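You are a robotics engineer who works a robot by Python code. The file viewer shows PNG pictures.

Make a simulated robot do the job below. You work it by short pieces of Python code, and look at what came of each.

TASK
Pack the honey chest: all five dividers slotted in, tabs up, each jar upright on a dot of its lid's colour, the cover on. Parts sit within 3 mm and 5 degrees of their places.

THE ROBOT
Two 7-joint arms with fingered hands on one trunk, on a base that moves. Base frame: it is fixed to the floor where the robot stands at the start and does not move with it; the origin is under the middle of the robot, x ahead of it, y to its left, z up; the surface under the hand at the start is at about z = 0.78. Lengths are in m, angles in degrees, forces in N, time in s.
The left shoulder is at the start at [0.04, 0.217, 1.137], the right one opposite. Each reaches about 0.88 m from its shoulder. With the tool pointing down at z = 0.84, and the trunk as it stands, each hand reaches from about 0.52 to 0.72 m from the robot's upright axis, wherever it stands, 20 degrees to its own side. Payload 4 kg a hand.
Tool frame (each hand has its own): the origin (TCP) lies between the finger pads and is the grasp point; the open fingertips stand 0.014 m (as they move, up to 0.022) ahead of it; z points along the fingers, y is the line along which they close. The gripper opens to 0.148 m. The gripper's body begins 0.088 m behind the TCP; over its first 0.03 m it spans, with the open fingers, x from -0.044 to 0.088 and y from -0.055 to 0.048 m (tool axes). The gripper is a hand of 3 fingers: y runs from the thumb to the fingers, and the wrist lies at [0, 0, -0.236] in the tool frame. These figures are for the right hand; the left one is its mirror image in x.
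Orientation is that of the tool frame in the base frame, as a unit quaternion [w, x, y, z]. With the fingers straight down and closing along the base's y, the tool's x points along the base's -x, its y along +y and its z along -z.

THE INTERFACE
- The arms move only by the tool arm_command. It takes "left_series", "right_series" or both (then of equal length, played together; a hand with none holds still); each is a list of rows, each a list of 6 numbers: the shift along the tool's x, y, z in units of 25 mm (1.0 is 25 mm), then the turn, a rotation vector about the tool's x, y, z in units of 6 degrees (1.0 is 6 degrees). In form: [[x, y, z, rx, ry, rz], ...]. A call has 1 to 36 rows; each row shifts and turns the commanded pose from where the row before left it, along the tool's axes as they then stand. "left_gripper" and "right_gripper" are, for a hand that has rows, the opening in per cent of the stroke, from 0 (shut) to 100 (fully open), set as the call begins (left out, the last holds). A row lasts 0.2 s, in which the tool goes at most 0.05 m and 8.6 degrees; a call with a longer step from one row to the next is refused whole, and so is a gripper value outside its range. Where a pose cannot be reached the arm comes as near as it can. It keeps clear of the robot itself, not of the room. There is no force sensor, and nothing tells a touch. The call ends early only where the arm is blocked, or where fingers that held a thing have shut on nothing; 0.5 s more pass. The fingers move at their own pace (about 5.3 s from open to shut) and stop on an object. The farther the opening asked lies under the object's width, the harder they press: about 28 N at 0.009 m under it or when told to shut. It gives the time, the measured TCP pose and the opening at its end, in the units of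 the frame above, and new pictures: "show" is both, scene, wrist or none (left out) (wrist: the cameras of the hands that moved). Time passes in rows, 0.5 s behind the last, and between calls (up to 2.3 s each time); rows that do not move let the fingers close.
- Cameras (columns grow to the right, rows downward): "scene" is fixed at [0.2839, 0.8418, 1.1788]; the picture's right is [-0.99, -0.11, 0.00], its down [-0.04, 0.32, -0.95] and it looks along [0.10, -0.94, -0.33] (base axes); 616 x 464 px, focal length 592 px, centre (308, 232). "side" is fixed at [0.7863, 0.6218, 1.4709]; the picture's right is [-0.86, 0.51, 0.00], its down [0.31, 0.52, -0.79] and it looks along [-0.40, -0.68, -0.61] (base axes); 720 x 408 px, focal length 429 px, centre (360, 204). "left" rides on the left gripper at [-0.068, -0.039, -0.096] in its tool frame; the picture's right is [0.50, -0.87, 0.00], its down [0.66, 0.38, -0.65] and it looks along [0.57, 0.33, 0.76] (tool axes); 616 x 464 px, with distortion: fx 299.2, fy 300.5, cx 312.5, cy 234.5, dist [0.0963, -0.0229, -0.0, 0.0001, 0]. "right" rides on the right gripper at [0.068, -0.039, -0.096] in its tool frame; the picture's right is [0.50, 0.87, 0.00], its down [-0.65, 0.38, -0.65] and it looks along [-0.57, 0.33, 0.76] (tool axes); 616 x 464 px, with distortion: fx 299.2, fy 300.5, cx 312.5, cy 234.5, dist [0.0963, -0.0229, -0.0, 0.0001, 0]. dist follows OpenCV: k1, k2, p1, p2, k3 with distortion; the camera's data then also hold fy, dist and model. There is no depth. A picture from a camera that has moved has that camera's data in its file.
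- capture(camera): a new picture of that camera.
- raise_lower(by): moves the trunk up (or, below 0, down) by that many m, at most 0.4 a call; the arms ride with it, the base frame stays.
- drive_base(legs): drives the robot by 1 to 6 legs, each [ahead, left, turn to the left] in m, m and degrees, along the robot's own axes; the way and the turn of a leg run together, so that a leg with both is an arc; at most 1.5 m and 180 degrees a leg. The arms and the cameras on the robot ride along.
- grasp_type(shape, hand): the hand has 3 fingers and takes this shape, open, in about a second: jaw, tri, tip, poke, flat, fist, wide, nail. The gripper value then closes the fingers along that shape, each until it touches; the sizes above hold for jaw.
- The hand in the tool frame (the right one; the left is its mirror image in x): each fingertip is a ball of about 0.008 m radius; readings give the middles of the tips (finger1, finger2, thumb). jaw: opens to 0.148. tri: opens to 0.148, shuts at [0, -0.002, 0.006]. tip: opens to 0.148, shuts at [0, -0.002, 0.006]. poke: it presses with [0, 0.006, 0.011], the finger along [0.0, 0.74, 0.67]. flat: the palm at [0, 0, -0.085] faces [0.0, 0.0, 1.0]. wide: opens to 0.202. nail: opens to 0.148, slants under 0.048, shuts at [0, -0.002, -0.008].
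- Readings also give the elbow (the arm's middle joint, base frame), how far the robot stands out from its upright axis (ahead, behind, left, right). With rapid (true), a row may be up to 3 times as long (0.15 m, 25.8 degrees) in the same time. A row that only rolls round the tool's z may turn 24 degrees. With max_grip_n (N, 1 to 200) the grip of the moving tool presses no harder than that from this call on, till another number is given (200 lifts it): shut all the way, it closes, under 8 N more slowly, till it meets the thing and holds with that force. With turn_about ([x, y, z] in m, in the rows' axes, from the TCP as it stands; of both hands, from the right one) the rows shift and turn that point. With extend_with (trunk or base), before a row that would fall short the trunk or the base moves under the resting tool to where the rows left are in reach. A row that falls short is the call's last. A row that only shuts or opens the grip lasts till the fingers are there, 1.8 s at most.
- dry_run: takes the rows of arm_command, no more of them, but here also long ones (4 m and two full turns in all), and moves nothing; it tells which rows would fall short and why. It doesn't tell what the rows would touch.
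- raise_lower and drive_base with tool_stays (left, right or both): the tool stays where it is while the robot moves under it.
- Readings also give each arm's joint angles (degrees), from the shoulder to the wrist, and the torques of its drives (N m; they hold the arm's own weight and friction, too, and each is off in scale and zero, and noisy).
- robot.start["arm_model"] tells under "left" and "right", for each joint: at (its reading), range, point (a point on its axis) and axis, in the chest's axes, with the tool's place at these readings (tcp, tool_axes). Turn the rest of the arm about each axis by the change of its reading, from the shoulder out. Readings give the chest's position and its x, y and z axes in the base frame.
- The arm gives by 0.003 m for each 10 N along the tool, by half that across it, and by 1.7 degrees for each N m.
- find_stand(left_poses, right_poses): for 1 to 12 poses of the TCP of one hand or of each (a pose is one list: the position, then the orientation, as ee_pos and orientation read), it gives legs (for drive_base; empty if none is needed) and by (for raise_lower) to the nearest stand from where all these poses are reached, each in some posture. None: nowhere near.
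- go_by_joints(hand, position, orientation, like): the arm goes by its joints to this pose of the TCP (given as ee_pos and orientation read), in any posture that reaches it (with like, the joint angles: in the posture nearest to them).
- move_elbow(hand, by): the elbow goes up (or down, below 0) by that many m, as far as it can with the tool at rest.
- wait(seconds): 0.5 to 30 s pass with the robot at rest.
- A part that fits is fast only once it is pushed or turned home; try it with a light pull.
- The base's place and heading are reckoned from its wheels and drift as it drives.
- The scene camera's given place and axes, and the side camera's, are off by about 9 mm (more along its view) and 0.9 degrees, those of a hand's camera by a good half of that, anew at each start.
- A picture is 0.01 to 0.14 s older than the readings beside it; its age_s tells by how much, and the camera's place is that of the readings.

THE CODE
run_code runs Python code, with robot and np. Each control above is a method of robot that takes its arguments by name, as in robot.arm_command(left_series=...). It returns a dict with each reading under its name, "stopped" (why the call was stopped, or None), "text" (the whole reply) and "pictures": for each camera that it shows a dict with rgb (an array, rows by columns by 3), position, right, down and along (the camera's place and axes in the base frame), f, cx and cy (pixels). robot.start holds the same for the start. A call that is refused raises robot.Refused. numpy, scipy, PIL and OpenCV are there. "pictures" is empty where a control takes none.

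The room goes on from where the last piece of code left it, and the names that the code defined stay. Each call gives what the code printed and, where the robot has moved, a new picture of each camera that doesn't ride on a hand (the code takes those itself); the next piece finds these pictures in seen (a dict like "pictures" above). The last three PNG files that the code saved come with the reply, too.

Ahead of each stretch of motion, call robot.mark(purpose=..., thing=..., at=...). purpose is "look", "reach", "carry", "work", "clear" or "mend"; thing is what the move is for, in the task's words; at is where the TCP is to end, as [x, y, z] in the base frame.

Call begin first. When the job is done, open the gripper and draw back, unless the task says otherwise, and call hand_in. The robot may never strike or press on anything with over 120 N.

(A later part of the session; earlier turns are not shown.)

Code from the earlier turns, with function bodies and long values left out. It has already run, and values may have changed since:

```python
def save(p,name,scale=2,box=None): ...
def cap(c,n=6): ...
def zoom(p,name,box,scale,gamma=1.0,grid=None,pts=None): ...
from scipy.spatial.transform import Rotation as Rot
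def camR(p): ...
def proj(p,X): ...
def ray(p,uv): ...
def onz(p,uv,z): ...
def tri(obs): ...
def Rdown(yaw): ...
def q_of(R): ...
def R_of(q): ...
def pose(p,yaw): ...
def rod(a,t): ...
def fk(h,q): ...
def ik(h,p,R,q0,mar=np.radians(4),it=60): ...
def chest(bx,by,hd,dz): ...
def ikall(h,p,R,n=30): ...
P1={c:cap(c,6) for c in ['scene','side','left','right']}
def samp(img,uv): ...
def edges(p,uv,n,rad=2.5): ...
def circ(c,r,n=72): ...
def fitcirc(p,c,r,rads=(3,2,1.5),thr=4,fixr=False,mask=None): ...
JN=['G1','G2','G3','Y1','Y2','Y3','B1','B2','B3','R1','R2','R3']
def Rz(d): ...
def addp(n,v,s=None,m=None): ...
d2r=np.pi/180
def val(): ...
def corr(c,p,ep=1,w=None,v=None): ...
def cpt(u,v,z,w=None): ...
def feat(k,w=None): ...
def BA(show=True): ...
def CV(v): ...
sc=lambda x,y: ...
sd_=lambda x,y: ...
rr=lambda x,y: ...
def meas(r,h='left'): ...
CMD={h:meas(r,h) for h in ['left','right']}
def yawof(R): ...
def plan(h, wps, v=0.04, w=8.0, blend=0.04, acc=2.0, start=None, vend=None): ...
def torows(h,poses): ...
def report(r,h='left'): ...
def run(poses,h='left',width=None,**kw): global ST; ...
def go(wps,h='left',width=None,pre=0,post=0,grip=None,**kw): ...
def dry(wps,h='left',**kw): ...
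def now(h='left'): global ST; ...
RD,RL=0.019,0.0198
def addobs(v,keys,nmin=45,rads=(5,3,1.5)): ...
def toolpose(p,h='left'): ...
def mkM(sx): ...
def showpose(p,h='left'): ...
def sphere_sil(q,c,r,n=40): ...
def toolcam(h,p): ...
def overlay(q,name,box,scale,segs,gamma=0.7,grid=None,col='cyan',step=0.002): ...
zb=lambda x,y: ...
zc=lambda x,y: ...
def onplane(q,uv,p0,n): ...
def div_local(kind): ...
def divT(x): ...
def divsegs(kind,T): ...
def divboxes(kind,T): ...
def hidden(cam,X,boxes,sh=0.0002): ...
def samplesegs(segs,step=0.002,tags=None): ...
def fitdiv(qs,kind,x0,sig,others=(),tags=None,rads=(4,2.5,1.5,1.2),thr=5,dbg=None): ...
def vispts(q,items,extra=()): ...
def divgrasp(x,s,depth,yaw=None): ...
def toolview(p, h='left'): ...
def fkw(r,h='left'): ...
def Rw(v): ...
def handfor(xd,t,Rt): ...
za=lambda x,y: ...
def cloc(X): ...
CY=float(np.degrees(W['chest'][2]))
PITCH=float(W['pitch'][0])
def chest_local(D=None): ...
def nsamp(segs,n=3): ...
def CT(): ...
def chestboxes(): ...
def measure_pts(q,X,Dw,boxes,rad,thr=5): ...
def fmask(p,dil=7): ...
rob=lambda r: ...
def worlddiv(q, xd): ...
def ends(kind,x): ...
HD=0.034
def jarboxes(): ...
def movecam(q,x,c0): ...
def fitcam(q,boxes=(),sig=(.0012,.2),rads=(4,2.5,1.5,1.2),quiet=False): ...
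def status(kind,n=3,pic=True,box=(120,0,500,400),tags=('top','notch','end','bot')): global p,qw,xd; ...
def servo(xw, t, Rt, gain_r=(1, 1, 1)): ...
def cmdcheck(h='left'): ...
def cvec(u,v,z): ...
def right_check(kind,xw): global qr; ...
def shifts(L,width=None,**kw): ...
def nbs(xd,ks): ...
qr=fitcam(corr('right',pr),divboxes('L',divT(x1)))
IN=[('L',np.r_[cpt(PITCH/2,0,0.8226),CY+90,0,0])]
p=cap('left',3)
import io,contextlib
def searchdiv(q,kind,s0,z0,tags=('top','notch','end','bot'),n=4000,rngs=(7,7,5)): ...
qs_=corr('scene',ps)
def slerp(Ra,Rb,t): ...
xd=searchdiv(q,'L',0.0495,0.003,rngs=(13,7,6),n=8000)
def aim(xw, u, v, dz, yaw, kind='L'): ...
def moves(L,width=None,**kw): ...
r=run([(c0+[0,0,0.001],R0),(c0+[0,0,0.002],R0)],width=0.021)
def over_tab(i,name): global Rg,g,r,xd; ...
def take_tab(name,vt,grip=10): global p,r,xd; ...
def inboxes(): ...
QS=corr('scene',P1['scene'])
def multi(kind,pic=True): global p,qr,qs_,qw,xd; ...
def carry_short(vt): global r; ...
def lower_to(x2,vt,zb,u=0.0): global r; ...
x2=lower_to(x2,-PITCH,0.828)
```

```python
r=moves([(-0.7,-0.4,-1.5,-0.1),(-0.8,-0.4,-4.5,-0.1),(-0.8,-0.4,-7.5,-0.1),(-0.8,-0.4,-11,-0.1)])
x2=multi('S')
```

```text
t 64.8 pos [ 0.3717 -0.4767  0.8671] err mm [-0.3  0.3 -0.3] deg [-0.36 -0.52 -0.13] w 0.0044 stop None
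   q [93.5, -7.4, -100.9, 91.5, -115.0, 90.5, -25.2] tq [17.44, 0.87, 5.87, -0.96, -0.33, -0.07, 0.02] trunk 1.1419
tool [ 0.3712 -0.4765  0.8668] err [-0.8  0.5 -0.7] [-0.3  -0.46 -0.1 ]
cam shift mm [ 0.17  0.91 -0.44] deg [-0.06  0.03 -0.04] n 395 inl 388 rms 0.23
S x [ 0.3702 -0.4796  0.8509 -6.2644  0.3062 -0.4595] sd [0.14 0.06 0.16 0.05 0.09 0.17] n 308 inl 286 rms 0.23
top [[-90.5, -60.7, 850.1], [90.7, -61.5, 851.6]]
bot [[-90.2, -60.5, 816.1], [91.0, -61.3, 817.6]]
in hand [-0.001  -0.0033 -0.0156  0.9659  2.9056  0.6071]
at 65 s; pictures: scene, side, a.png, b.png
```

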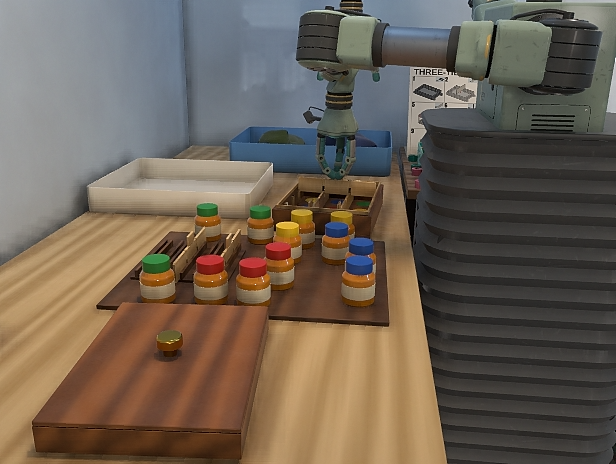

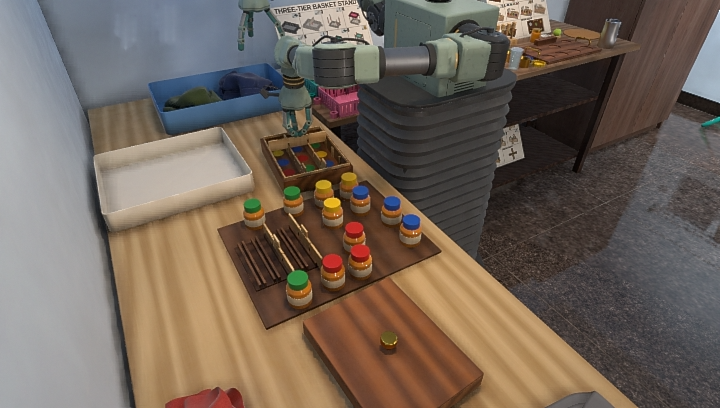

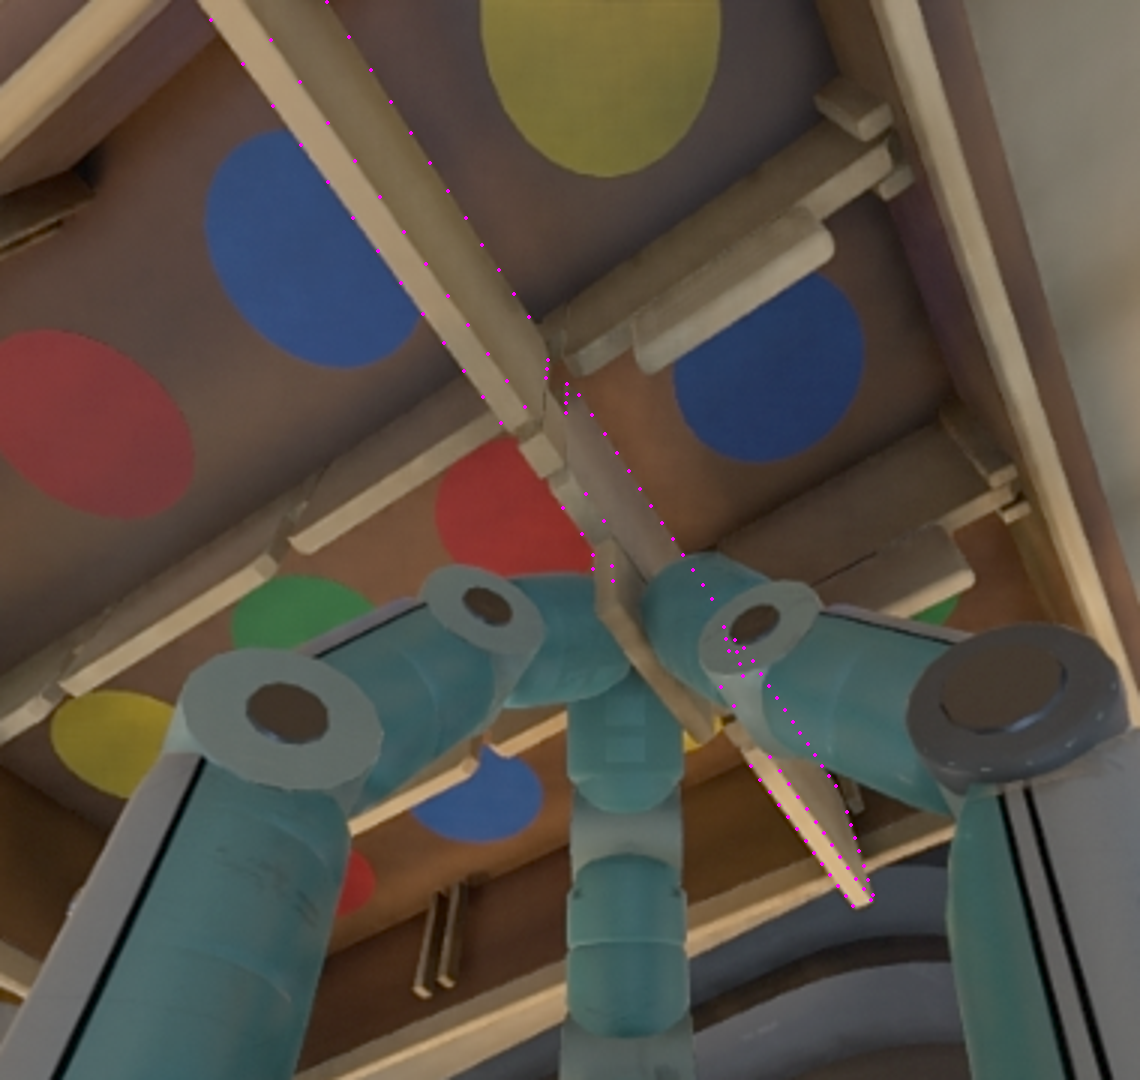

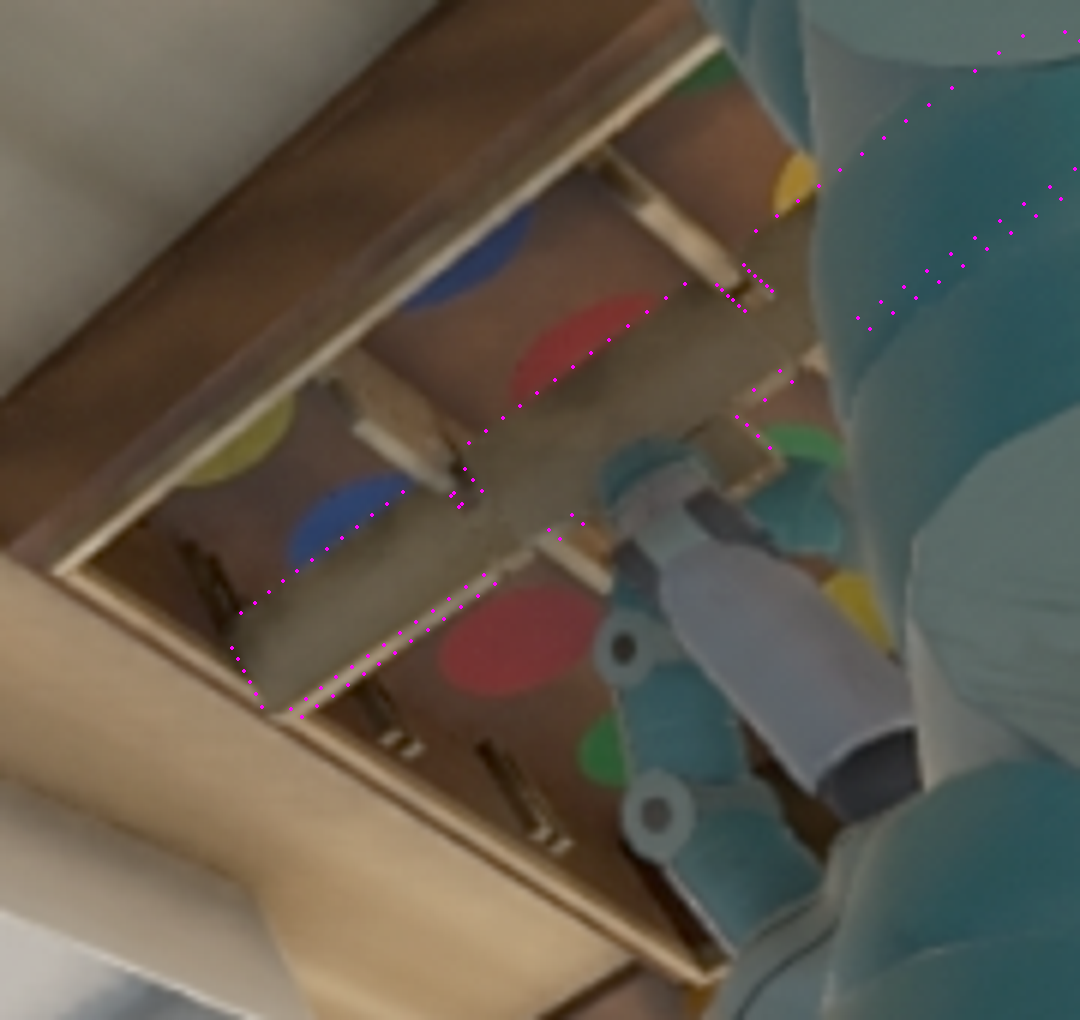

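```python
robot.mark(purpose='work',thing='first short divider',at=(CMD['left'][0]+cvec(0,0,-30)).tolist())
r=moves([(-0.2,-0.3,-4,0.1),(-0.3,-0.5,-8,0.1),(-0.3,-0.5,-11,0.1),(-0.3,-0.5,-14,0.1),(-0.3,-0.5,-18,0.1)])
x2=multi('S')
assert x2[2]<0.835
dz=(0.8226-x2[2])*1e3-1.5
r=moves([(0,0,dz*k,0) for k in(.35,.7,1)])
x2=multi('S')
```

```text
t 66.1 pos [ 0.3719 -0.4773  0.8465] err mm [ 0.2  0.2 -2.9] deg [-0.35 -0.4  -0.12] w 0.0044 stop None
   q [91.6, -7.8, -102.3, 90.6, -116.1, 89.1, -24.7] tq [16.86, -0.51, 5.16, -1.16, -0.49, -0.23, 0.04] trunk 1.1419
tool [ 0.3728 -0.4777  0.8484] err [ 1.1 -0.2 -1. ] [-0.36 -0.46 -0.11]
cam shift mm [-1.07  1.18 -0.72] deg [ 0.03  0.08 -0.07] n 376 inl 363 rms 0.25
S x [ 0.3708 -0.4803  0.832  -5.952   0.8739 -0.5948] sd [0.15 0.08 0.2  0.08 0.1  0.23] n 271 inl 266 rms 0.20
top [[-89.9, -61.9, 831.1], [91.3, -61.7, 833.0]]
bot [[-89.5, -61.4, 797.1], [91.7, -61.2, 799.0]]
in hand [-0.0007 -0.0032 -0.0158  1.2092  3.4569  0.4149]
t 67.1 pos [ 0.3741 -0.4769  0.8384] err mm [ 2.4  0.6 -0.1] deg [-0.47 -0.51 -0.24] w 0.0044 stop None
   q [90.6, -7.8, -103.0, 90.2, -116.7, 88.3, -24.6] tq [16.67, 0.01, 4.56, -1.83, -0.62, -0.18, 0.08] trunk 1.1419
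tool [ 0.3743 -0.4774  0.8385] err [ 2.6  0.1 -0. ] [-0.55 -0.39 -0.14]
cam shift mm [-1.59  1.54 -0.41] deg [ 0.16 -0.05 -0.14] n 365 inl 344 rms 0.28
S x [ 0.3713 -0.4797  0.8223 -6.0098  0.3175  0.1421] sd [0.18 0.07 0.19 0.05 0.1  0.18] n 251 inl 248 rms 0.18
top [[-89.4, -61.1, 822.5], [91.8, -61.1, 822.1]]
bot [[-89.5, -60.9, 788.5], [91.7, -60.9, 788.1]]
in hand [-0.0012 -0.0032 -0.0159  1.2888  2.9476  1.2105]
at 67 s; pictures: scene, side, a.png, b.png
```

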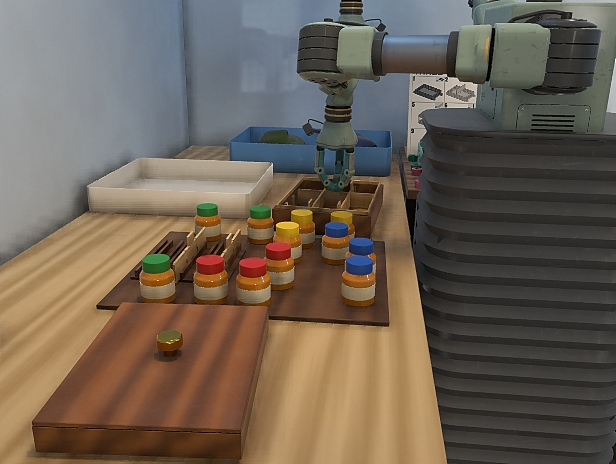

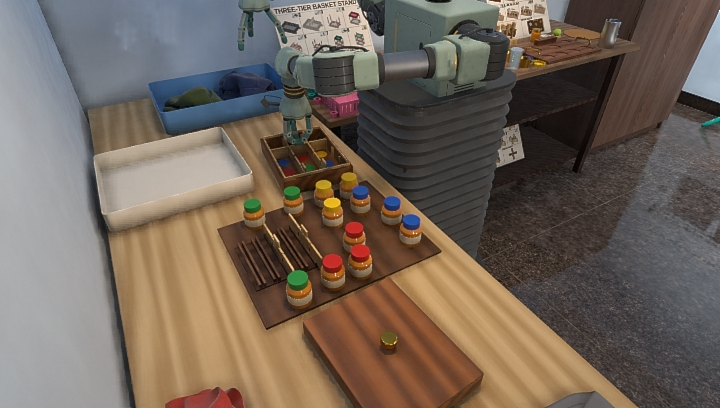

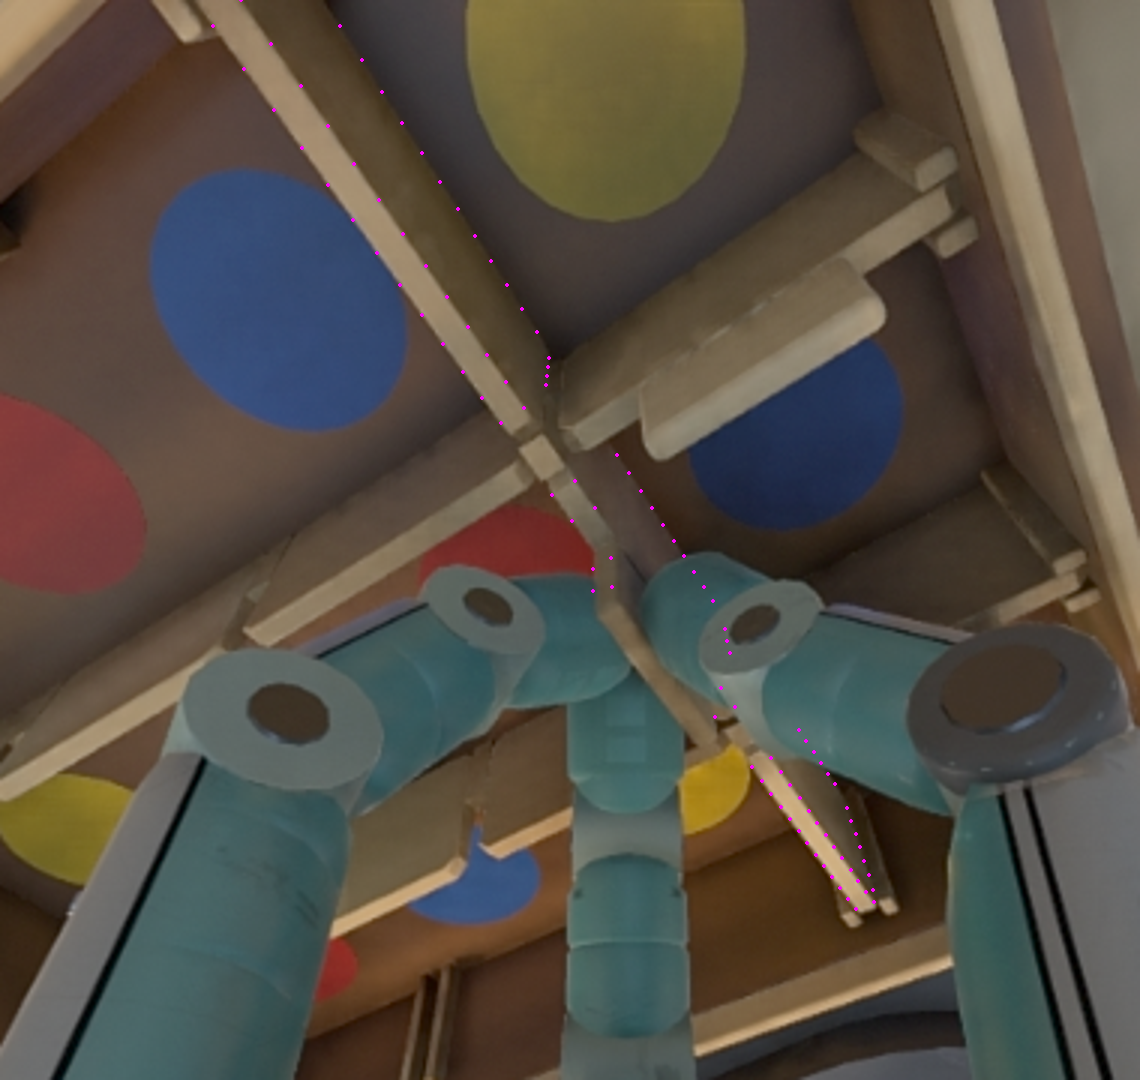

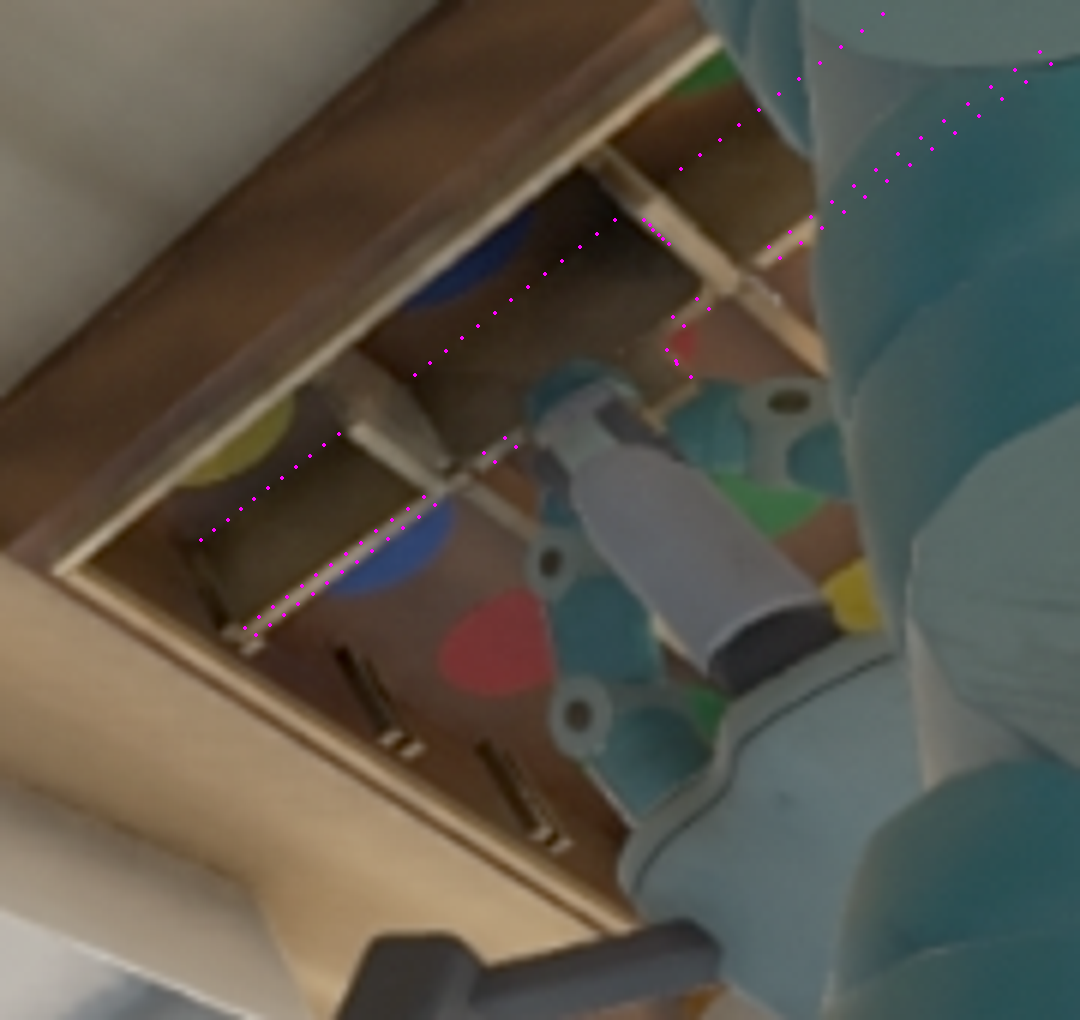

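```python
def release_div(name,vt,w=0.019):
    global r
    c0,R0=CMD['left']
    robot.mark(purpose='clear',thing=name,at=(c0+[0,0,0.05]).tolist())
    r=run([(c0+[0,0,0.0005],R0),(c0+[0,0,0.0015],R0)],width=w)
    IN.append(('S',np.r_[cpt(0,vt,0.8226),CY,0,0]))
release_div('first short divider',-PITCH,0.021)
over_tab(3,'second short divider')
assert abs(xd[1]+0.003)<0.003 and abs(xd[3])<1
take_tab('second short divider',0)
print(xd)
```

```text
t 68.8 pos [ 0.3735 -0.4773  0.8381] err mm [ 1.8  0.2 -1.9] deg [-0.47 -0.51 -0.24] w 0.0201 stop None
   q [90.7, -8.0, -103.0, 90.1, -116.7, 88.4, -24.6] tq [17.91, -1.07, 5.89, -1.31, -0.34, 0.02, 0.05] trunk 1.1419
t 73.1 pos [ 0.5902 -0.0746  0.868 ] err mm [-1.6  3.3  0.5] deg [-0.24 -0.41 -0.03] w 0.0201 stop None
   q [91.3, 32.6, -100.3, 68.0, -114.9, 96.8, 6.1] tq [20.22, -1.03, 4.97, -1.42, -0.35, -0.1, -0.01] trunk 1.1432
tool [ 0.5911 -0.0754  0.8685] err [-0.7  2.4  1. ] [-0.17 -0.57 -0.06]
S x [-0.0015 -0.004  -0.0409  0.1753  0.0786 -0.0192] sd [1.12 0.17 0.63 0.06 0.47 0.19] n 107 inl 107 rms 0.11
t 74.4 pos [ 0.5919 -0.0781  0.8413] err mm [-0.8  0.8 -0.8] deg [-0.24 -0.41 -0.19] w 0.0201 stop None
   q [88.4, 31.7, -100.1, 66.3, -115.3, 94.1, 6.7] tq [20.14, -1.01, 5.08, -1.24, -0.44, -0.11, 0.02] trunk 1.1432
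t 76.1 pos [ 0.5919 -0.078   0.841 ] err mm [-0.8  0.9 -1.1] deg [-0.24 -0.41 -0.19] w 0.0014 stop None
   q [88.4, 31.7, -100.1, 66.4, -115.3, 94.1, 6.8] tq [20.8, -0.17, 4.57, -1.33, -0.25, 0.0, 0.03] trunk 1.1432
[[-0.0058, 0.0049, 0.0052], [0.0064, 0.0051, 0.006], [-0.0002, -0.0096, 0.0058]]
t 78.0 pos [ 0.5858 -0.0842  0.9257] err mm [-0.9  2.7 -1.4] deg [-0.24 -0.57 -0.03] w 0.0014 stop None
   q [97.6, 32.8, -101.0, 70.5, -113.8, 102.4, 5.4] tq [20.86, -1.92, 4.94, -1.67, -0.26, 0.08, -0.07] trunk 1.1432
[[-0.0058, 0.0049, 0.0052], [0.0064, 0.0051, 0.006], [-0.0002, -0.0096, 0.0058]]
S x [ 0.0004 -0.0012 -0.0165  1.1358  3.0842  0.8186] sd [0.26 0.32 0.91 0.16 0.19 0.45] n 169 inl 156 rms 0.26
[ 0.0004 -0.0012 -0.0165  1.1358  3.0842  0.8186]
at 78 s; pictures: scene, side, b.png, a.png
```

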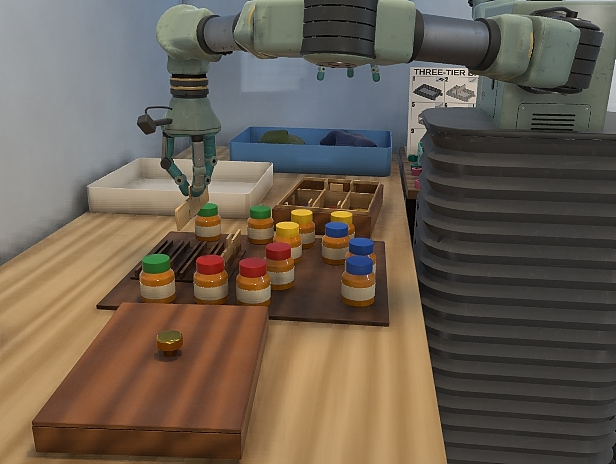

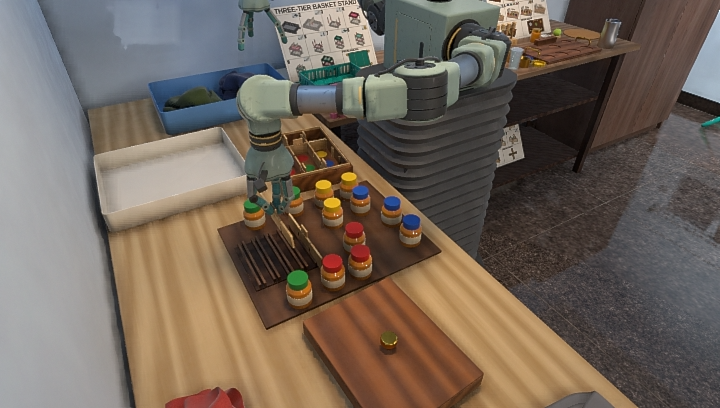

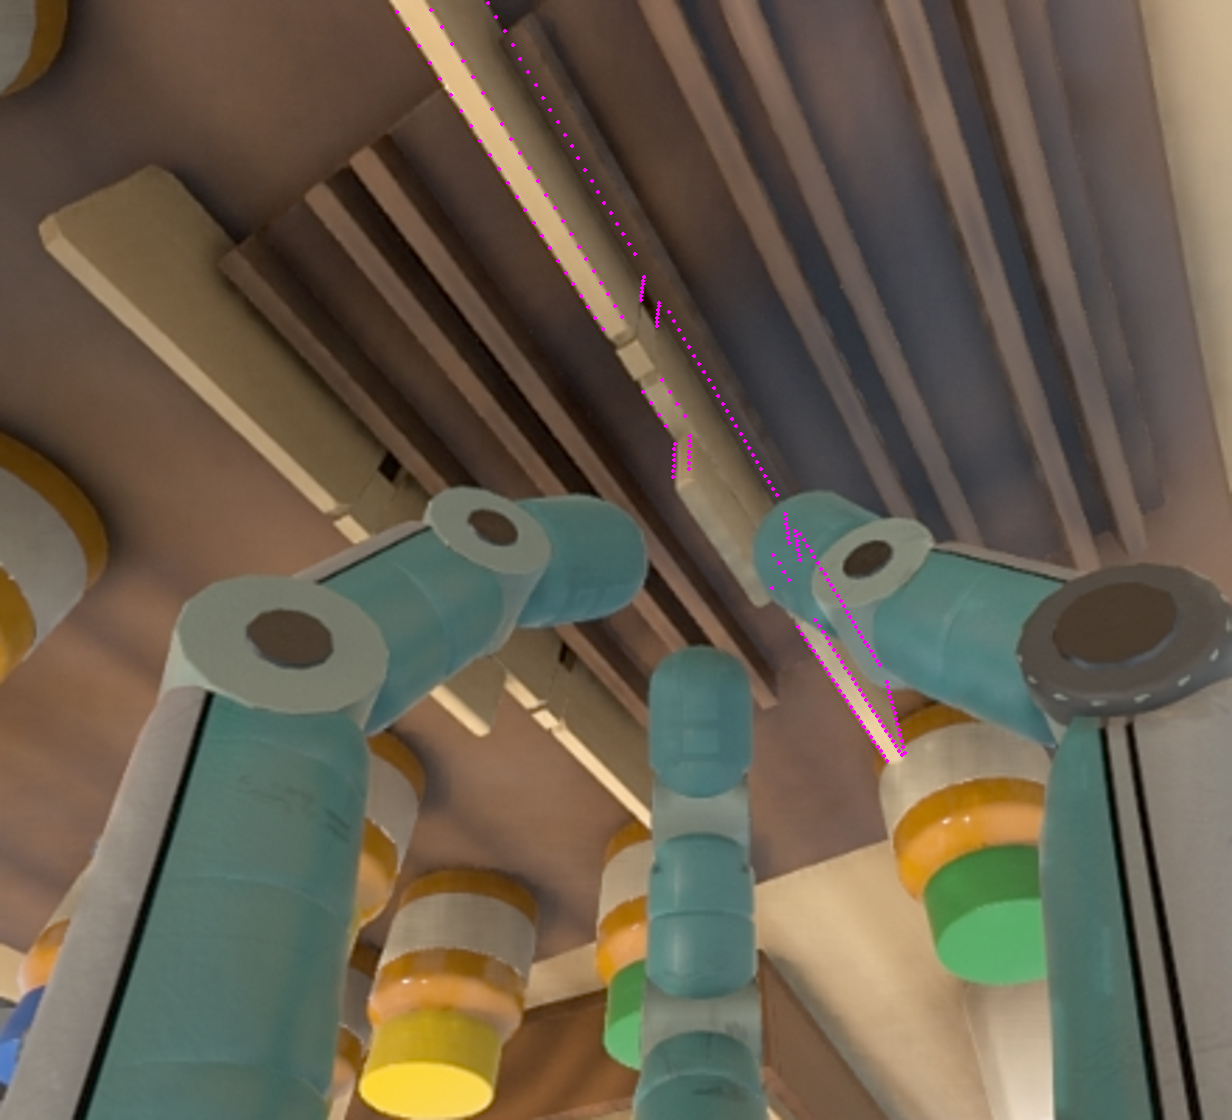

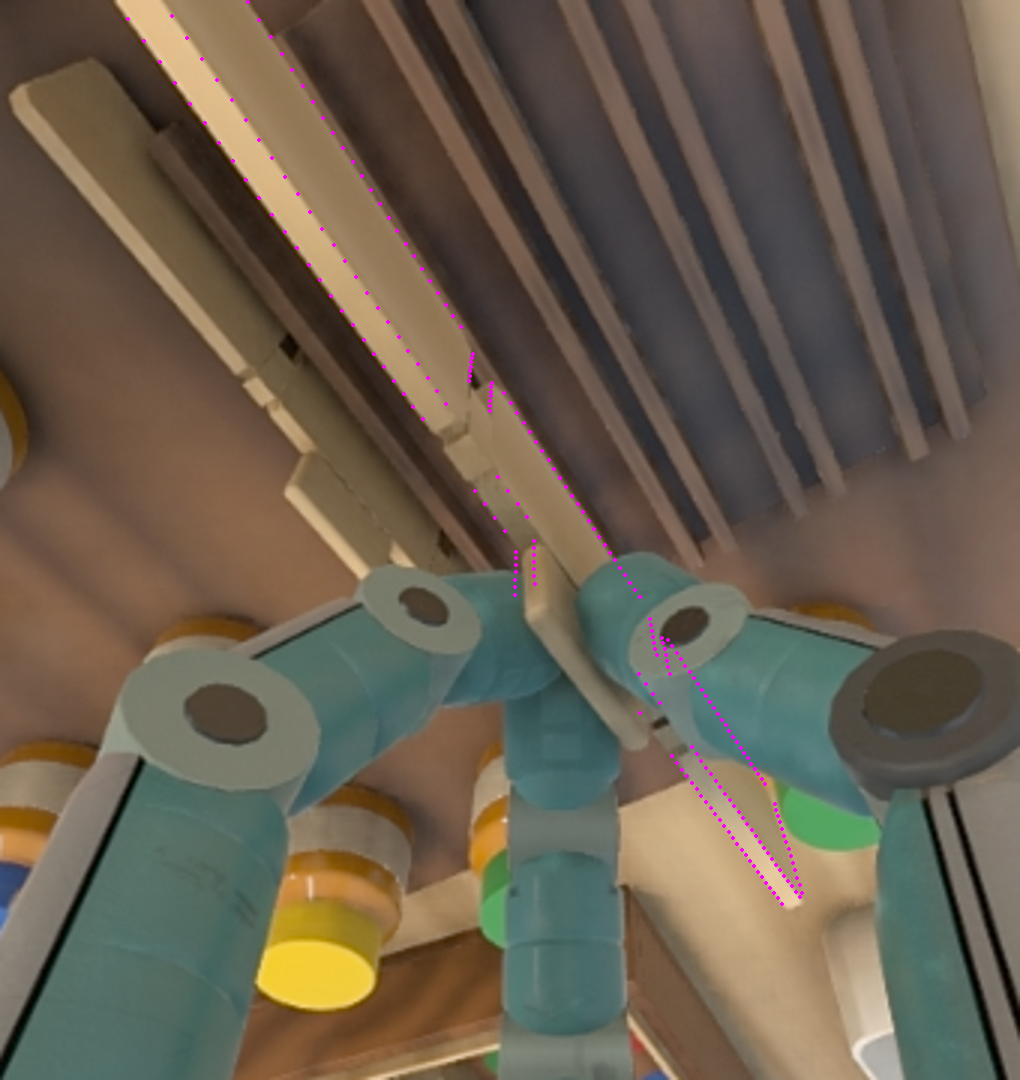

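```python
xd=fitdiv([toolview(p)],'S',np.r_[xd[0],-0.002,-0.0135,xd[3:]],[.002,.002,.0003,1,2,1],tags=('top','notch','end','bot'),rads=(3,2,1.5,1.2))
x2=carry_short(0)
ps=cap('scene',3)
for j in JN:
    f=fitcirc(corr('scene',ps),feat(j),RL,fixr=True); f0=fitcirc(QS,feat(j),RL,fixr=True); print(j,((f['c']-f0['c'])*1e3).round(1),f['n'])
```

```text
S x [ 0.0012 -0.0022 -0.0136  1.1455  3.4484  0.8495] sd [0.2  0.11 0.29 0.14 0.11 0.4 ] n 166 inl 150 rms 0.25
[ 0.3755 -0.4156  0.8935] [ 0.0084 -0.0614 -0.9981]
t 81.7 pos [ 0.3768 -0.4137  0.892 ] err mm [ 1.3  1.9 -1.5] deg [-0.09 -0.32  0.05] w 0.0015 stop None
   q [97.1, 3.1, -99.5, 102.9, -113.5, 90.6, -24.4] tq [17.14, 0.39, 5.99, -1.92, -0.33, -0.17, 0.06] trunk 1.1357
tool [ 0.3756 -0.4146  0.8926] err [ 0.1  1.  -0.8] [-0.13 -0.31  0.21]
cam shift mm [-0.84  0.76 -1.05] deg [ 0.   -0.04 -0.11] n 400 inl 386 rms 0.23
S x [ 0.3756 -0.4175  0.8792 -5.2232  0.7442 -2.4921] sd [0.13 0.07 0.2  0.06 0.09 0.2 ] n 276 inl 272 rms 0.20
top [[-91.6, -0.0, 875.2], [89.4, 2.5, 883.1]]
bot [[-90.2, 0.4, 841.3], [90.8, 3.0, 849.2]]
in hand [ 0.0009 -0.0027 -0.0126  1.7174  4.2969 -1.322 ]
G1 [-0.1  0.   0. ] 67
G2 [ 0.  -0.1  0. ] 65
G3 [-0.2  0.1  0. ] 66
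Y1 [0.  0.1 0. ] 71
Y2 [0.  0.2 0. ] 61
Y3 [-0.1  0.1  0. ] 68
B1 [0.1 0.4 0. ] 63
B2 [-0.1 -0.   0. ] 70
B3 [-0.  0.  0.] 60
R1 [-0.  -0.1  0. ] 68
R2 [0. 0. 0.] 72
R3 [0. 0. 0.] 70
at 82 s; pictures: scene, side, a.png, b.png
```

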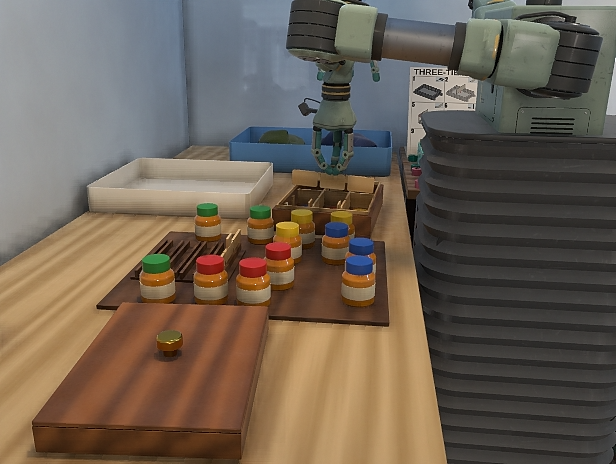

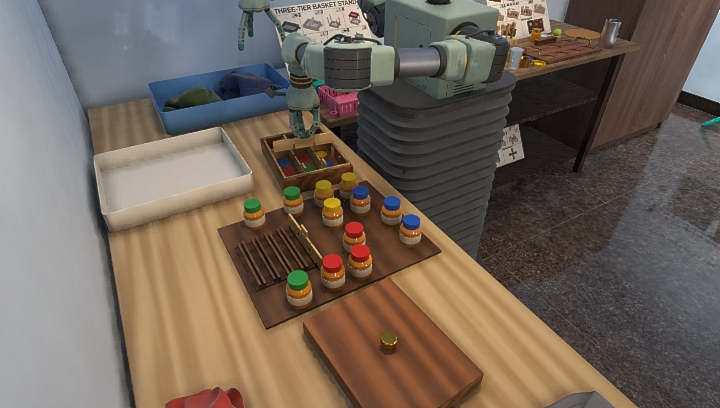

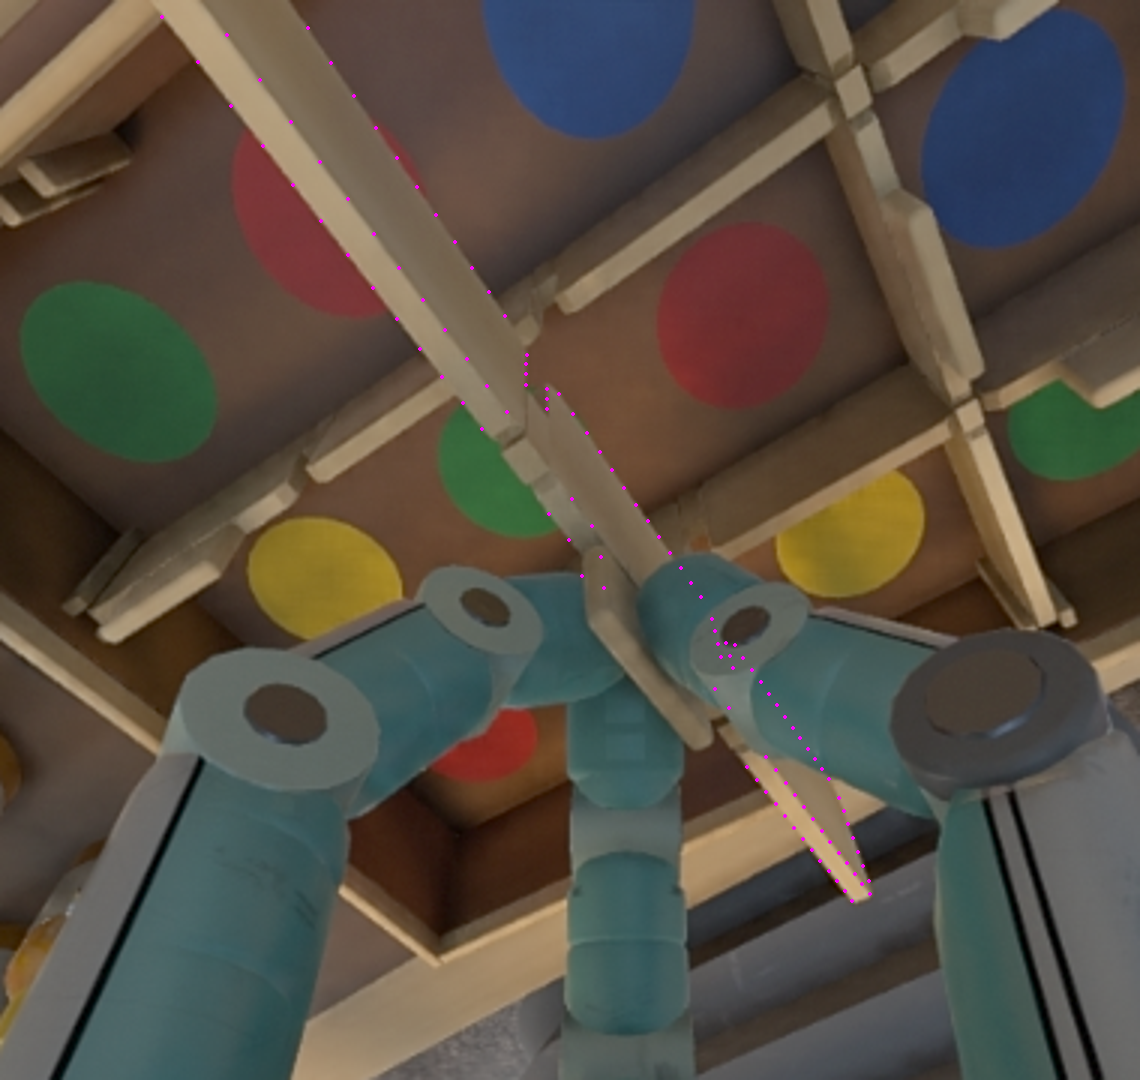

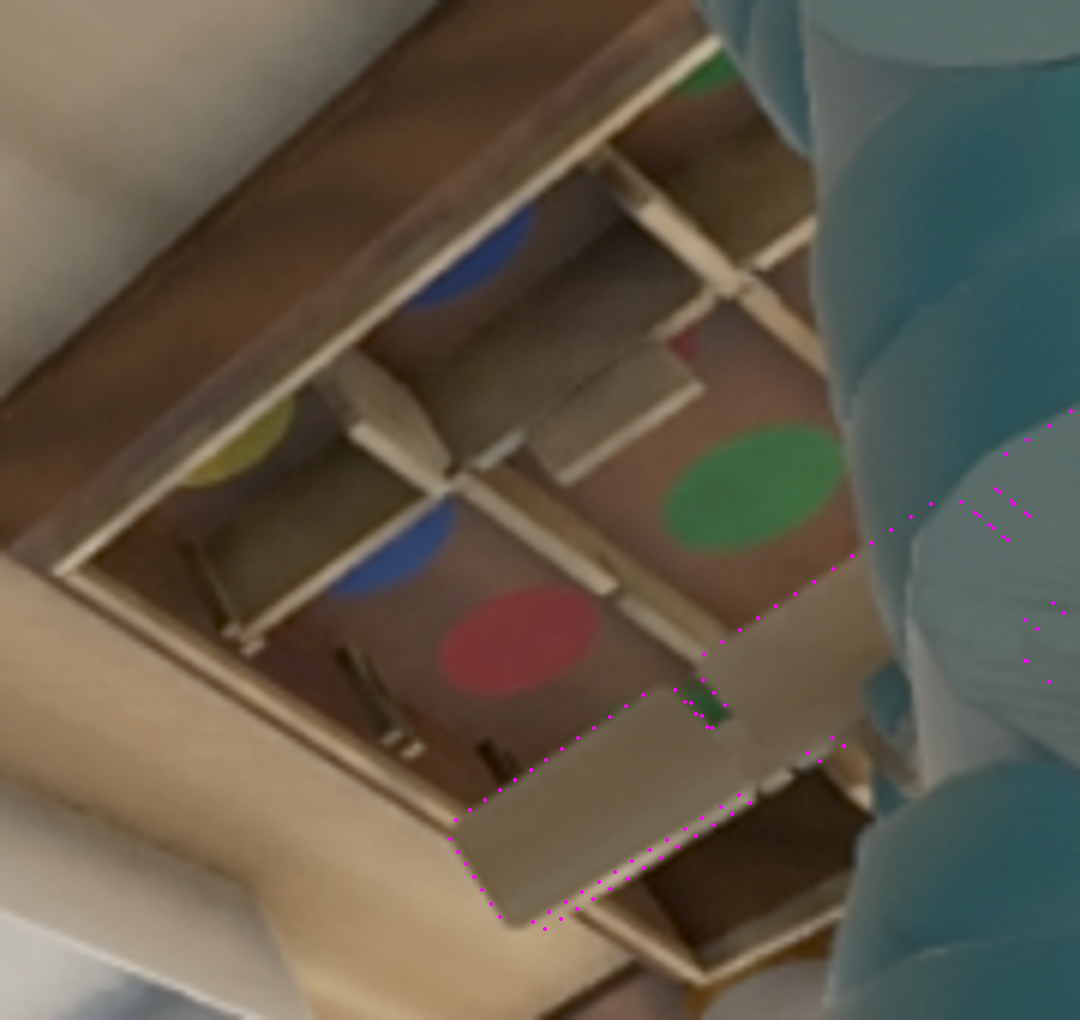

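```python
Rt=Rot.from_euler('ZYX',[CY,-0.3,x2[4]],degrees=True).as_matrix()
hp,hR=servo(x2,cpt(-0.0003,0,0.8395)+Rt@[0,0,HD],Rt)
r=go([(hp,hR,0.004)],w=1.2)
x2=multi('S')
```

```text
t 83.1 pos [ 0.3763 -0.4162  0.8865] err mm [-0.2  1.2 -1.3] deg [ 0.07 -0.26 -0.03] w 0.0015 stop None
   q [96.2, 2.6, -99.7, 100.4, -111.6, 90.8, -27.9] tq [17.72, 0.06, 5.44, -1.38, -0.36, -0.09, 0.01] trunk 1.1357
tool [ 0.3762 -0.4172  0.8865] err [-0.3  0.3 -1.2] [-0.04 -0.4  -0.03]
cam shift mm [-0.77  1.38 -0.42] deg [ 0.07  0.04 -0.07] n 381 inl 368 rms 0.23
S x [ 0.3756 -0.4194  0.8737 -6.1992  0.915  -0.3593] sd [0.14 0.07 0.2  0.06 0.09 0.2 ] n 275 inl 265 rms 0.23
top [[-91.4, -0.4, 873.1], [89.8, -0.9, 874.3]]
bot [[-91.2, 0.1, 839.1], [90.0, -0.4, 840.3]]
in hand [ 0.0009 -0.0028 -0.0126  1.7434  4.3154 -1.3934]
at 83 s; pictures: scene, side, a.png, b.png
```

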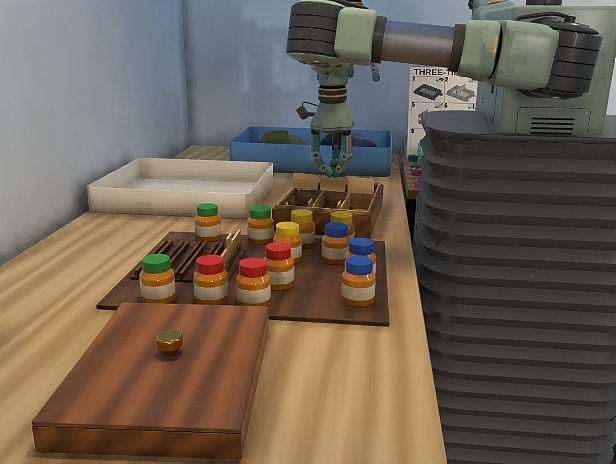

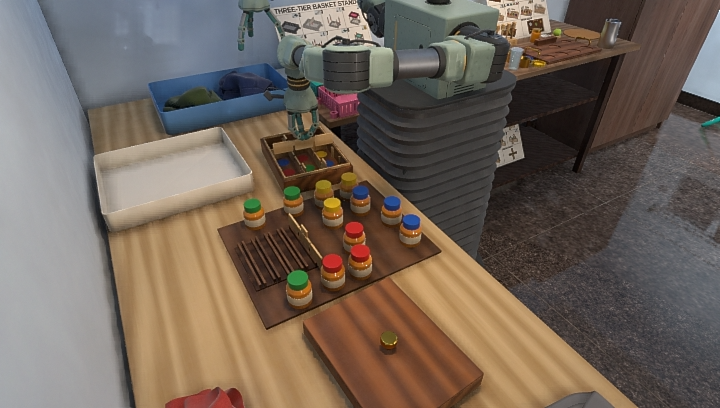

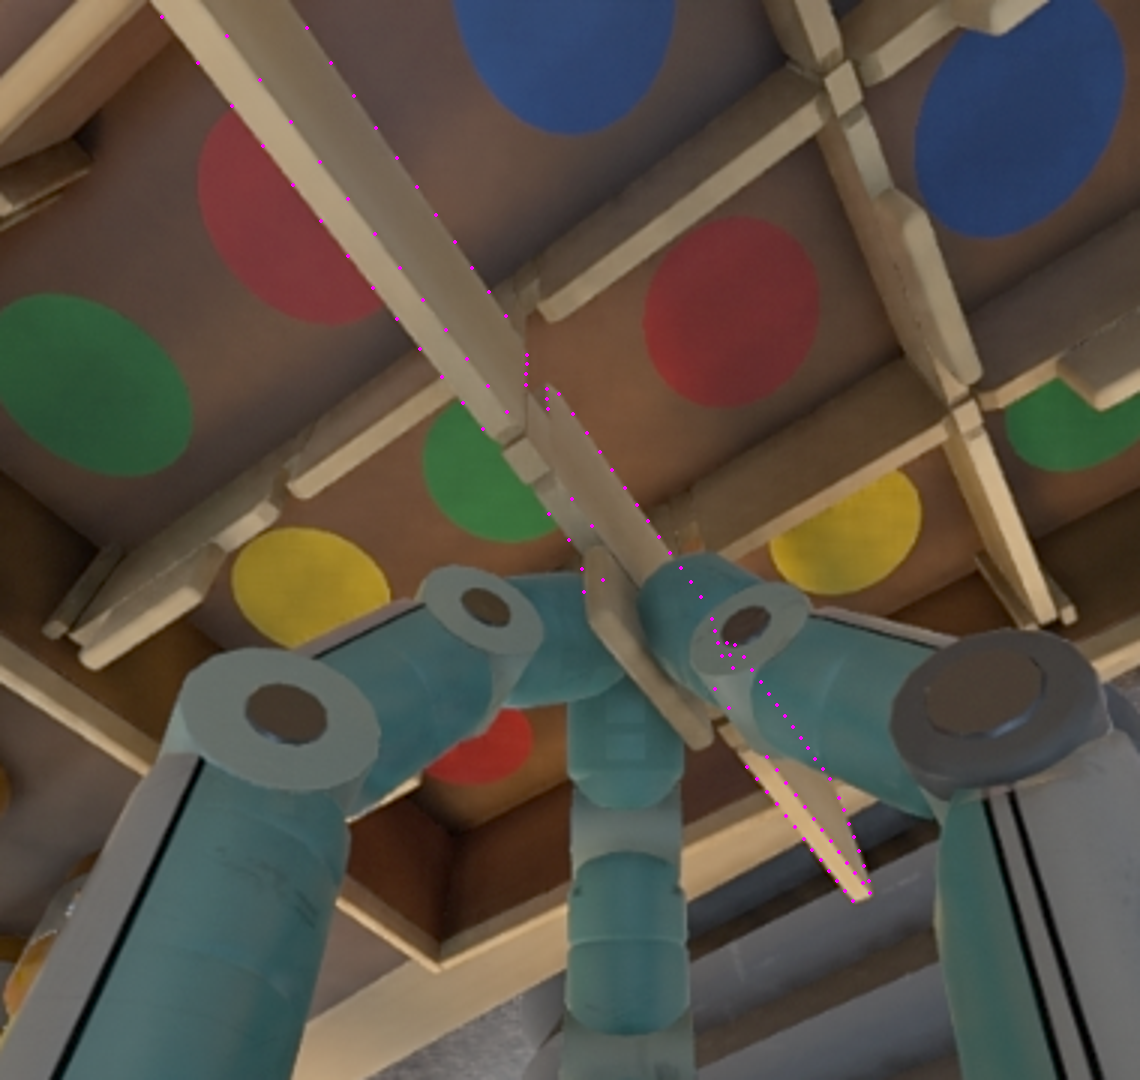

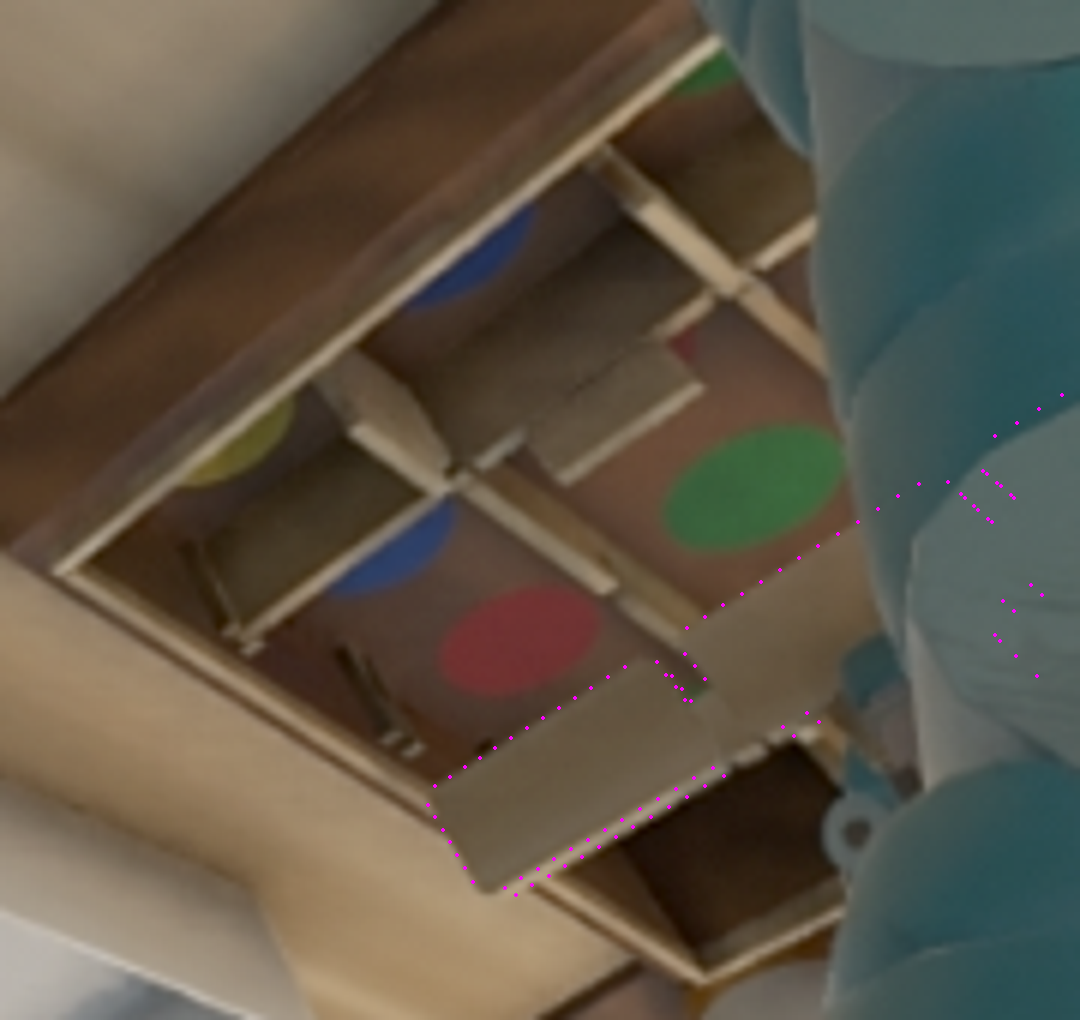

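```python
def boterr(x2,vt):
    t,R=divT(x2); b=cloc(t+R@[0,0,-HD])[0]; return b[0]*1e3,(b[1]-vt)*1e3,b[2],x2[3]-CY
def insert_short(name,vt):
    global r,x2
    u,v,z,yw=boterr(x2,vt); dz=(0.8265-z)*1e3; n=max(2,int(np.ceil(-dz/6)))
    du=-(u+0.3)*0.7; dv=-v*0.9; dyw=-yw*0.6
    r=moves([(du,dv,dz*k,dyw) for k in np.r_[0.1,0.1+0.9*(np.arange(n)+1)/n]]); x2=multi('S')
    u,v,z,yw=boterr(x2,vt); print('->',u,v,z,yw); assert abs(z-0.8265)<0.002 and abs(v)<1.3 and abs(yw)<0.45 and abs(x2[5])<1.6
    du=-u*0.7; dv=-v*0.9; dyw=-yw*0.4
    r=moves([(du,dv,k,dyw) for k in(-1,-4,-7,-10.5)]); x2=multi('S')
    u,v,z,yw=boterr(x2,vt); print('->',u,v,z,yw); assert z<0.8185 and abs(x2[5])<1.8
    robot.mark(purpose='work',thing=name,at=(CMD['left'][0]+[0,0,0.787-z]).tolist())
    dz=(0.7872-z)*1e3; dv=x2[4]*d2r*25-v*0.5
    r=moves([(-u*0.5-1.0*k,dv*k,dz*k,0) for k in(.13,.27,.38,.5,.66,.84,1)]); x2=multi('S')
insert_short('second short divider',0)
```

```text
t 84.3 pos [ 0.3772 -0.4173  0.8728] err mm [ 0.4  0.  -1.8] deg [-0.06 -0.48 -0.12] w 0.0015 stop None
   q [94.9, 2.2, -100.7, 99.9, -112.7, 89.7, -27.3] tq [17.66, -0.72, 5.18, -1.86, -0.4, -0.06, 0.01] trunk 1.1357
tool [ 0.3765 -0.4178  0.8717] err [-0.3 -0.5 -2.9] [-0.17 -0.44 -0.19]
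cam shift mm [-0.15  0.66  0.62] deg [ 0.09 -0.06 -0.  ] n 362 inl 349 rms 0.23
S x [ 0.3767 -0.4208  0.8597 -6.1509  0.7653 -0.5676] sd [0.15 0.07 0.19 0.06 0.09 0.19] n 287 inl 276 rms 0.24
top [[-90.2, -1.8, 858.8], [91.0, -2.2, 860.6]]
bot [[-89.9, -1.3, 824.9], [91.3, -1.7, 826.6]]
in hand [ 0.001  -0.0028 -0.0128  1.7712  4.2544 -1.4561]
-> 0.7051813103212133 -1.5113331137895294 0.825750378380844 -0.12428662925199419
Traceback (most recent call last):
  File "code58", line 16, in <module>
    insert_short('second short divider',0)
    ~~~~~~~~~~~~^^^^^^^^^^^^^^^^^^^^^^^^^^
  File "code58", line 9, in insert_short
    u,v,z,yw=boterr(x2,vt); print('->',u,v,z,yw); assert abs(z-0.8265)<0.002 and abs(v)<1.3 and abs(yw)<0.45 and abs(x2[5])<1.6
                                                         ^^^^^^^^^^^^^^^^^^^^^^^^^^^^^^^^^^^^^^^^^^^^^^^^^^^^^^^^^^^^^^^^^^^^^^
AssertionError
at 84 s; pictures: scene, side, a.png, b.png
```

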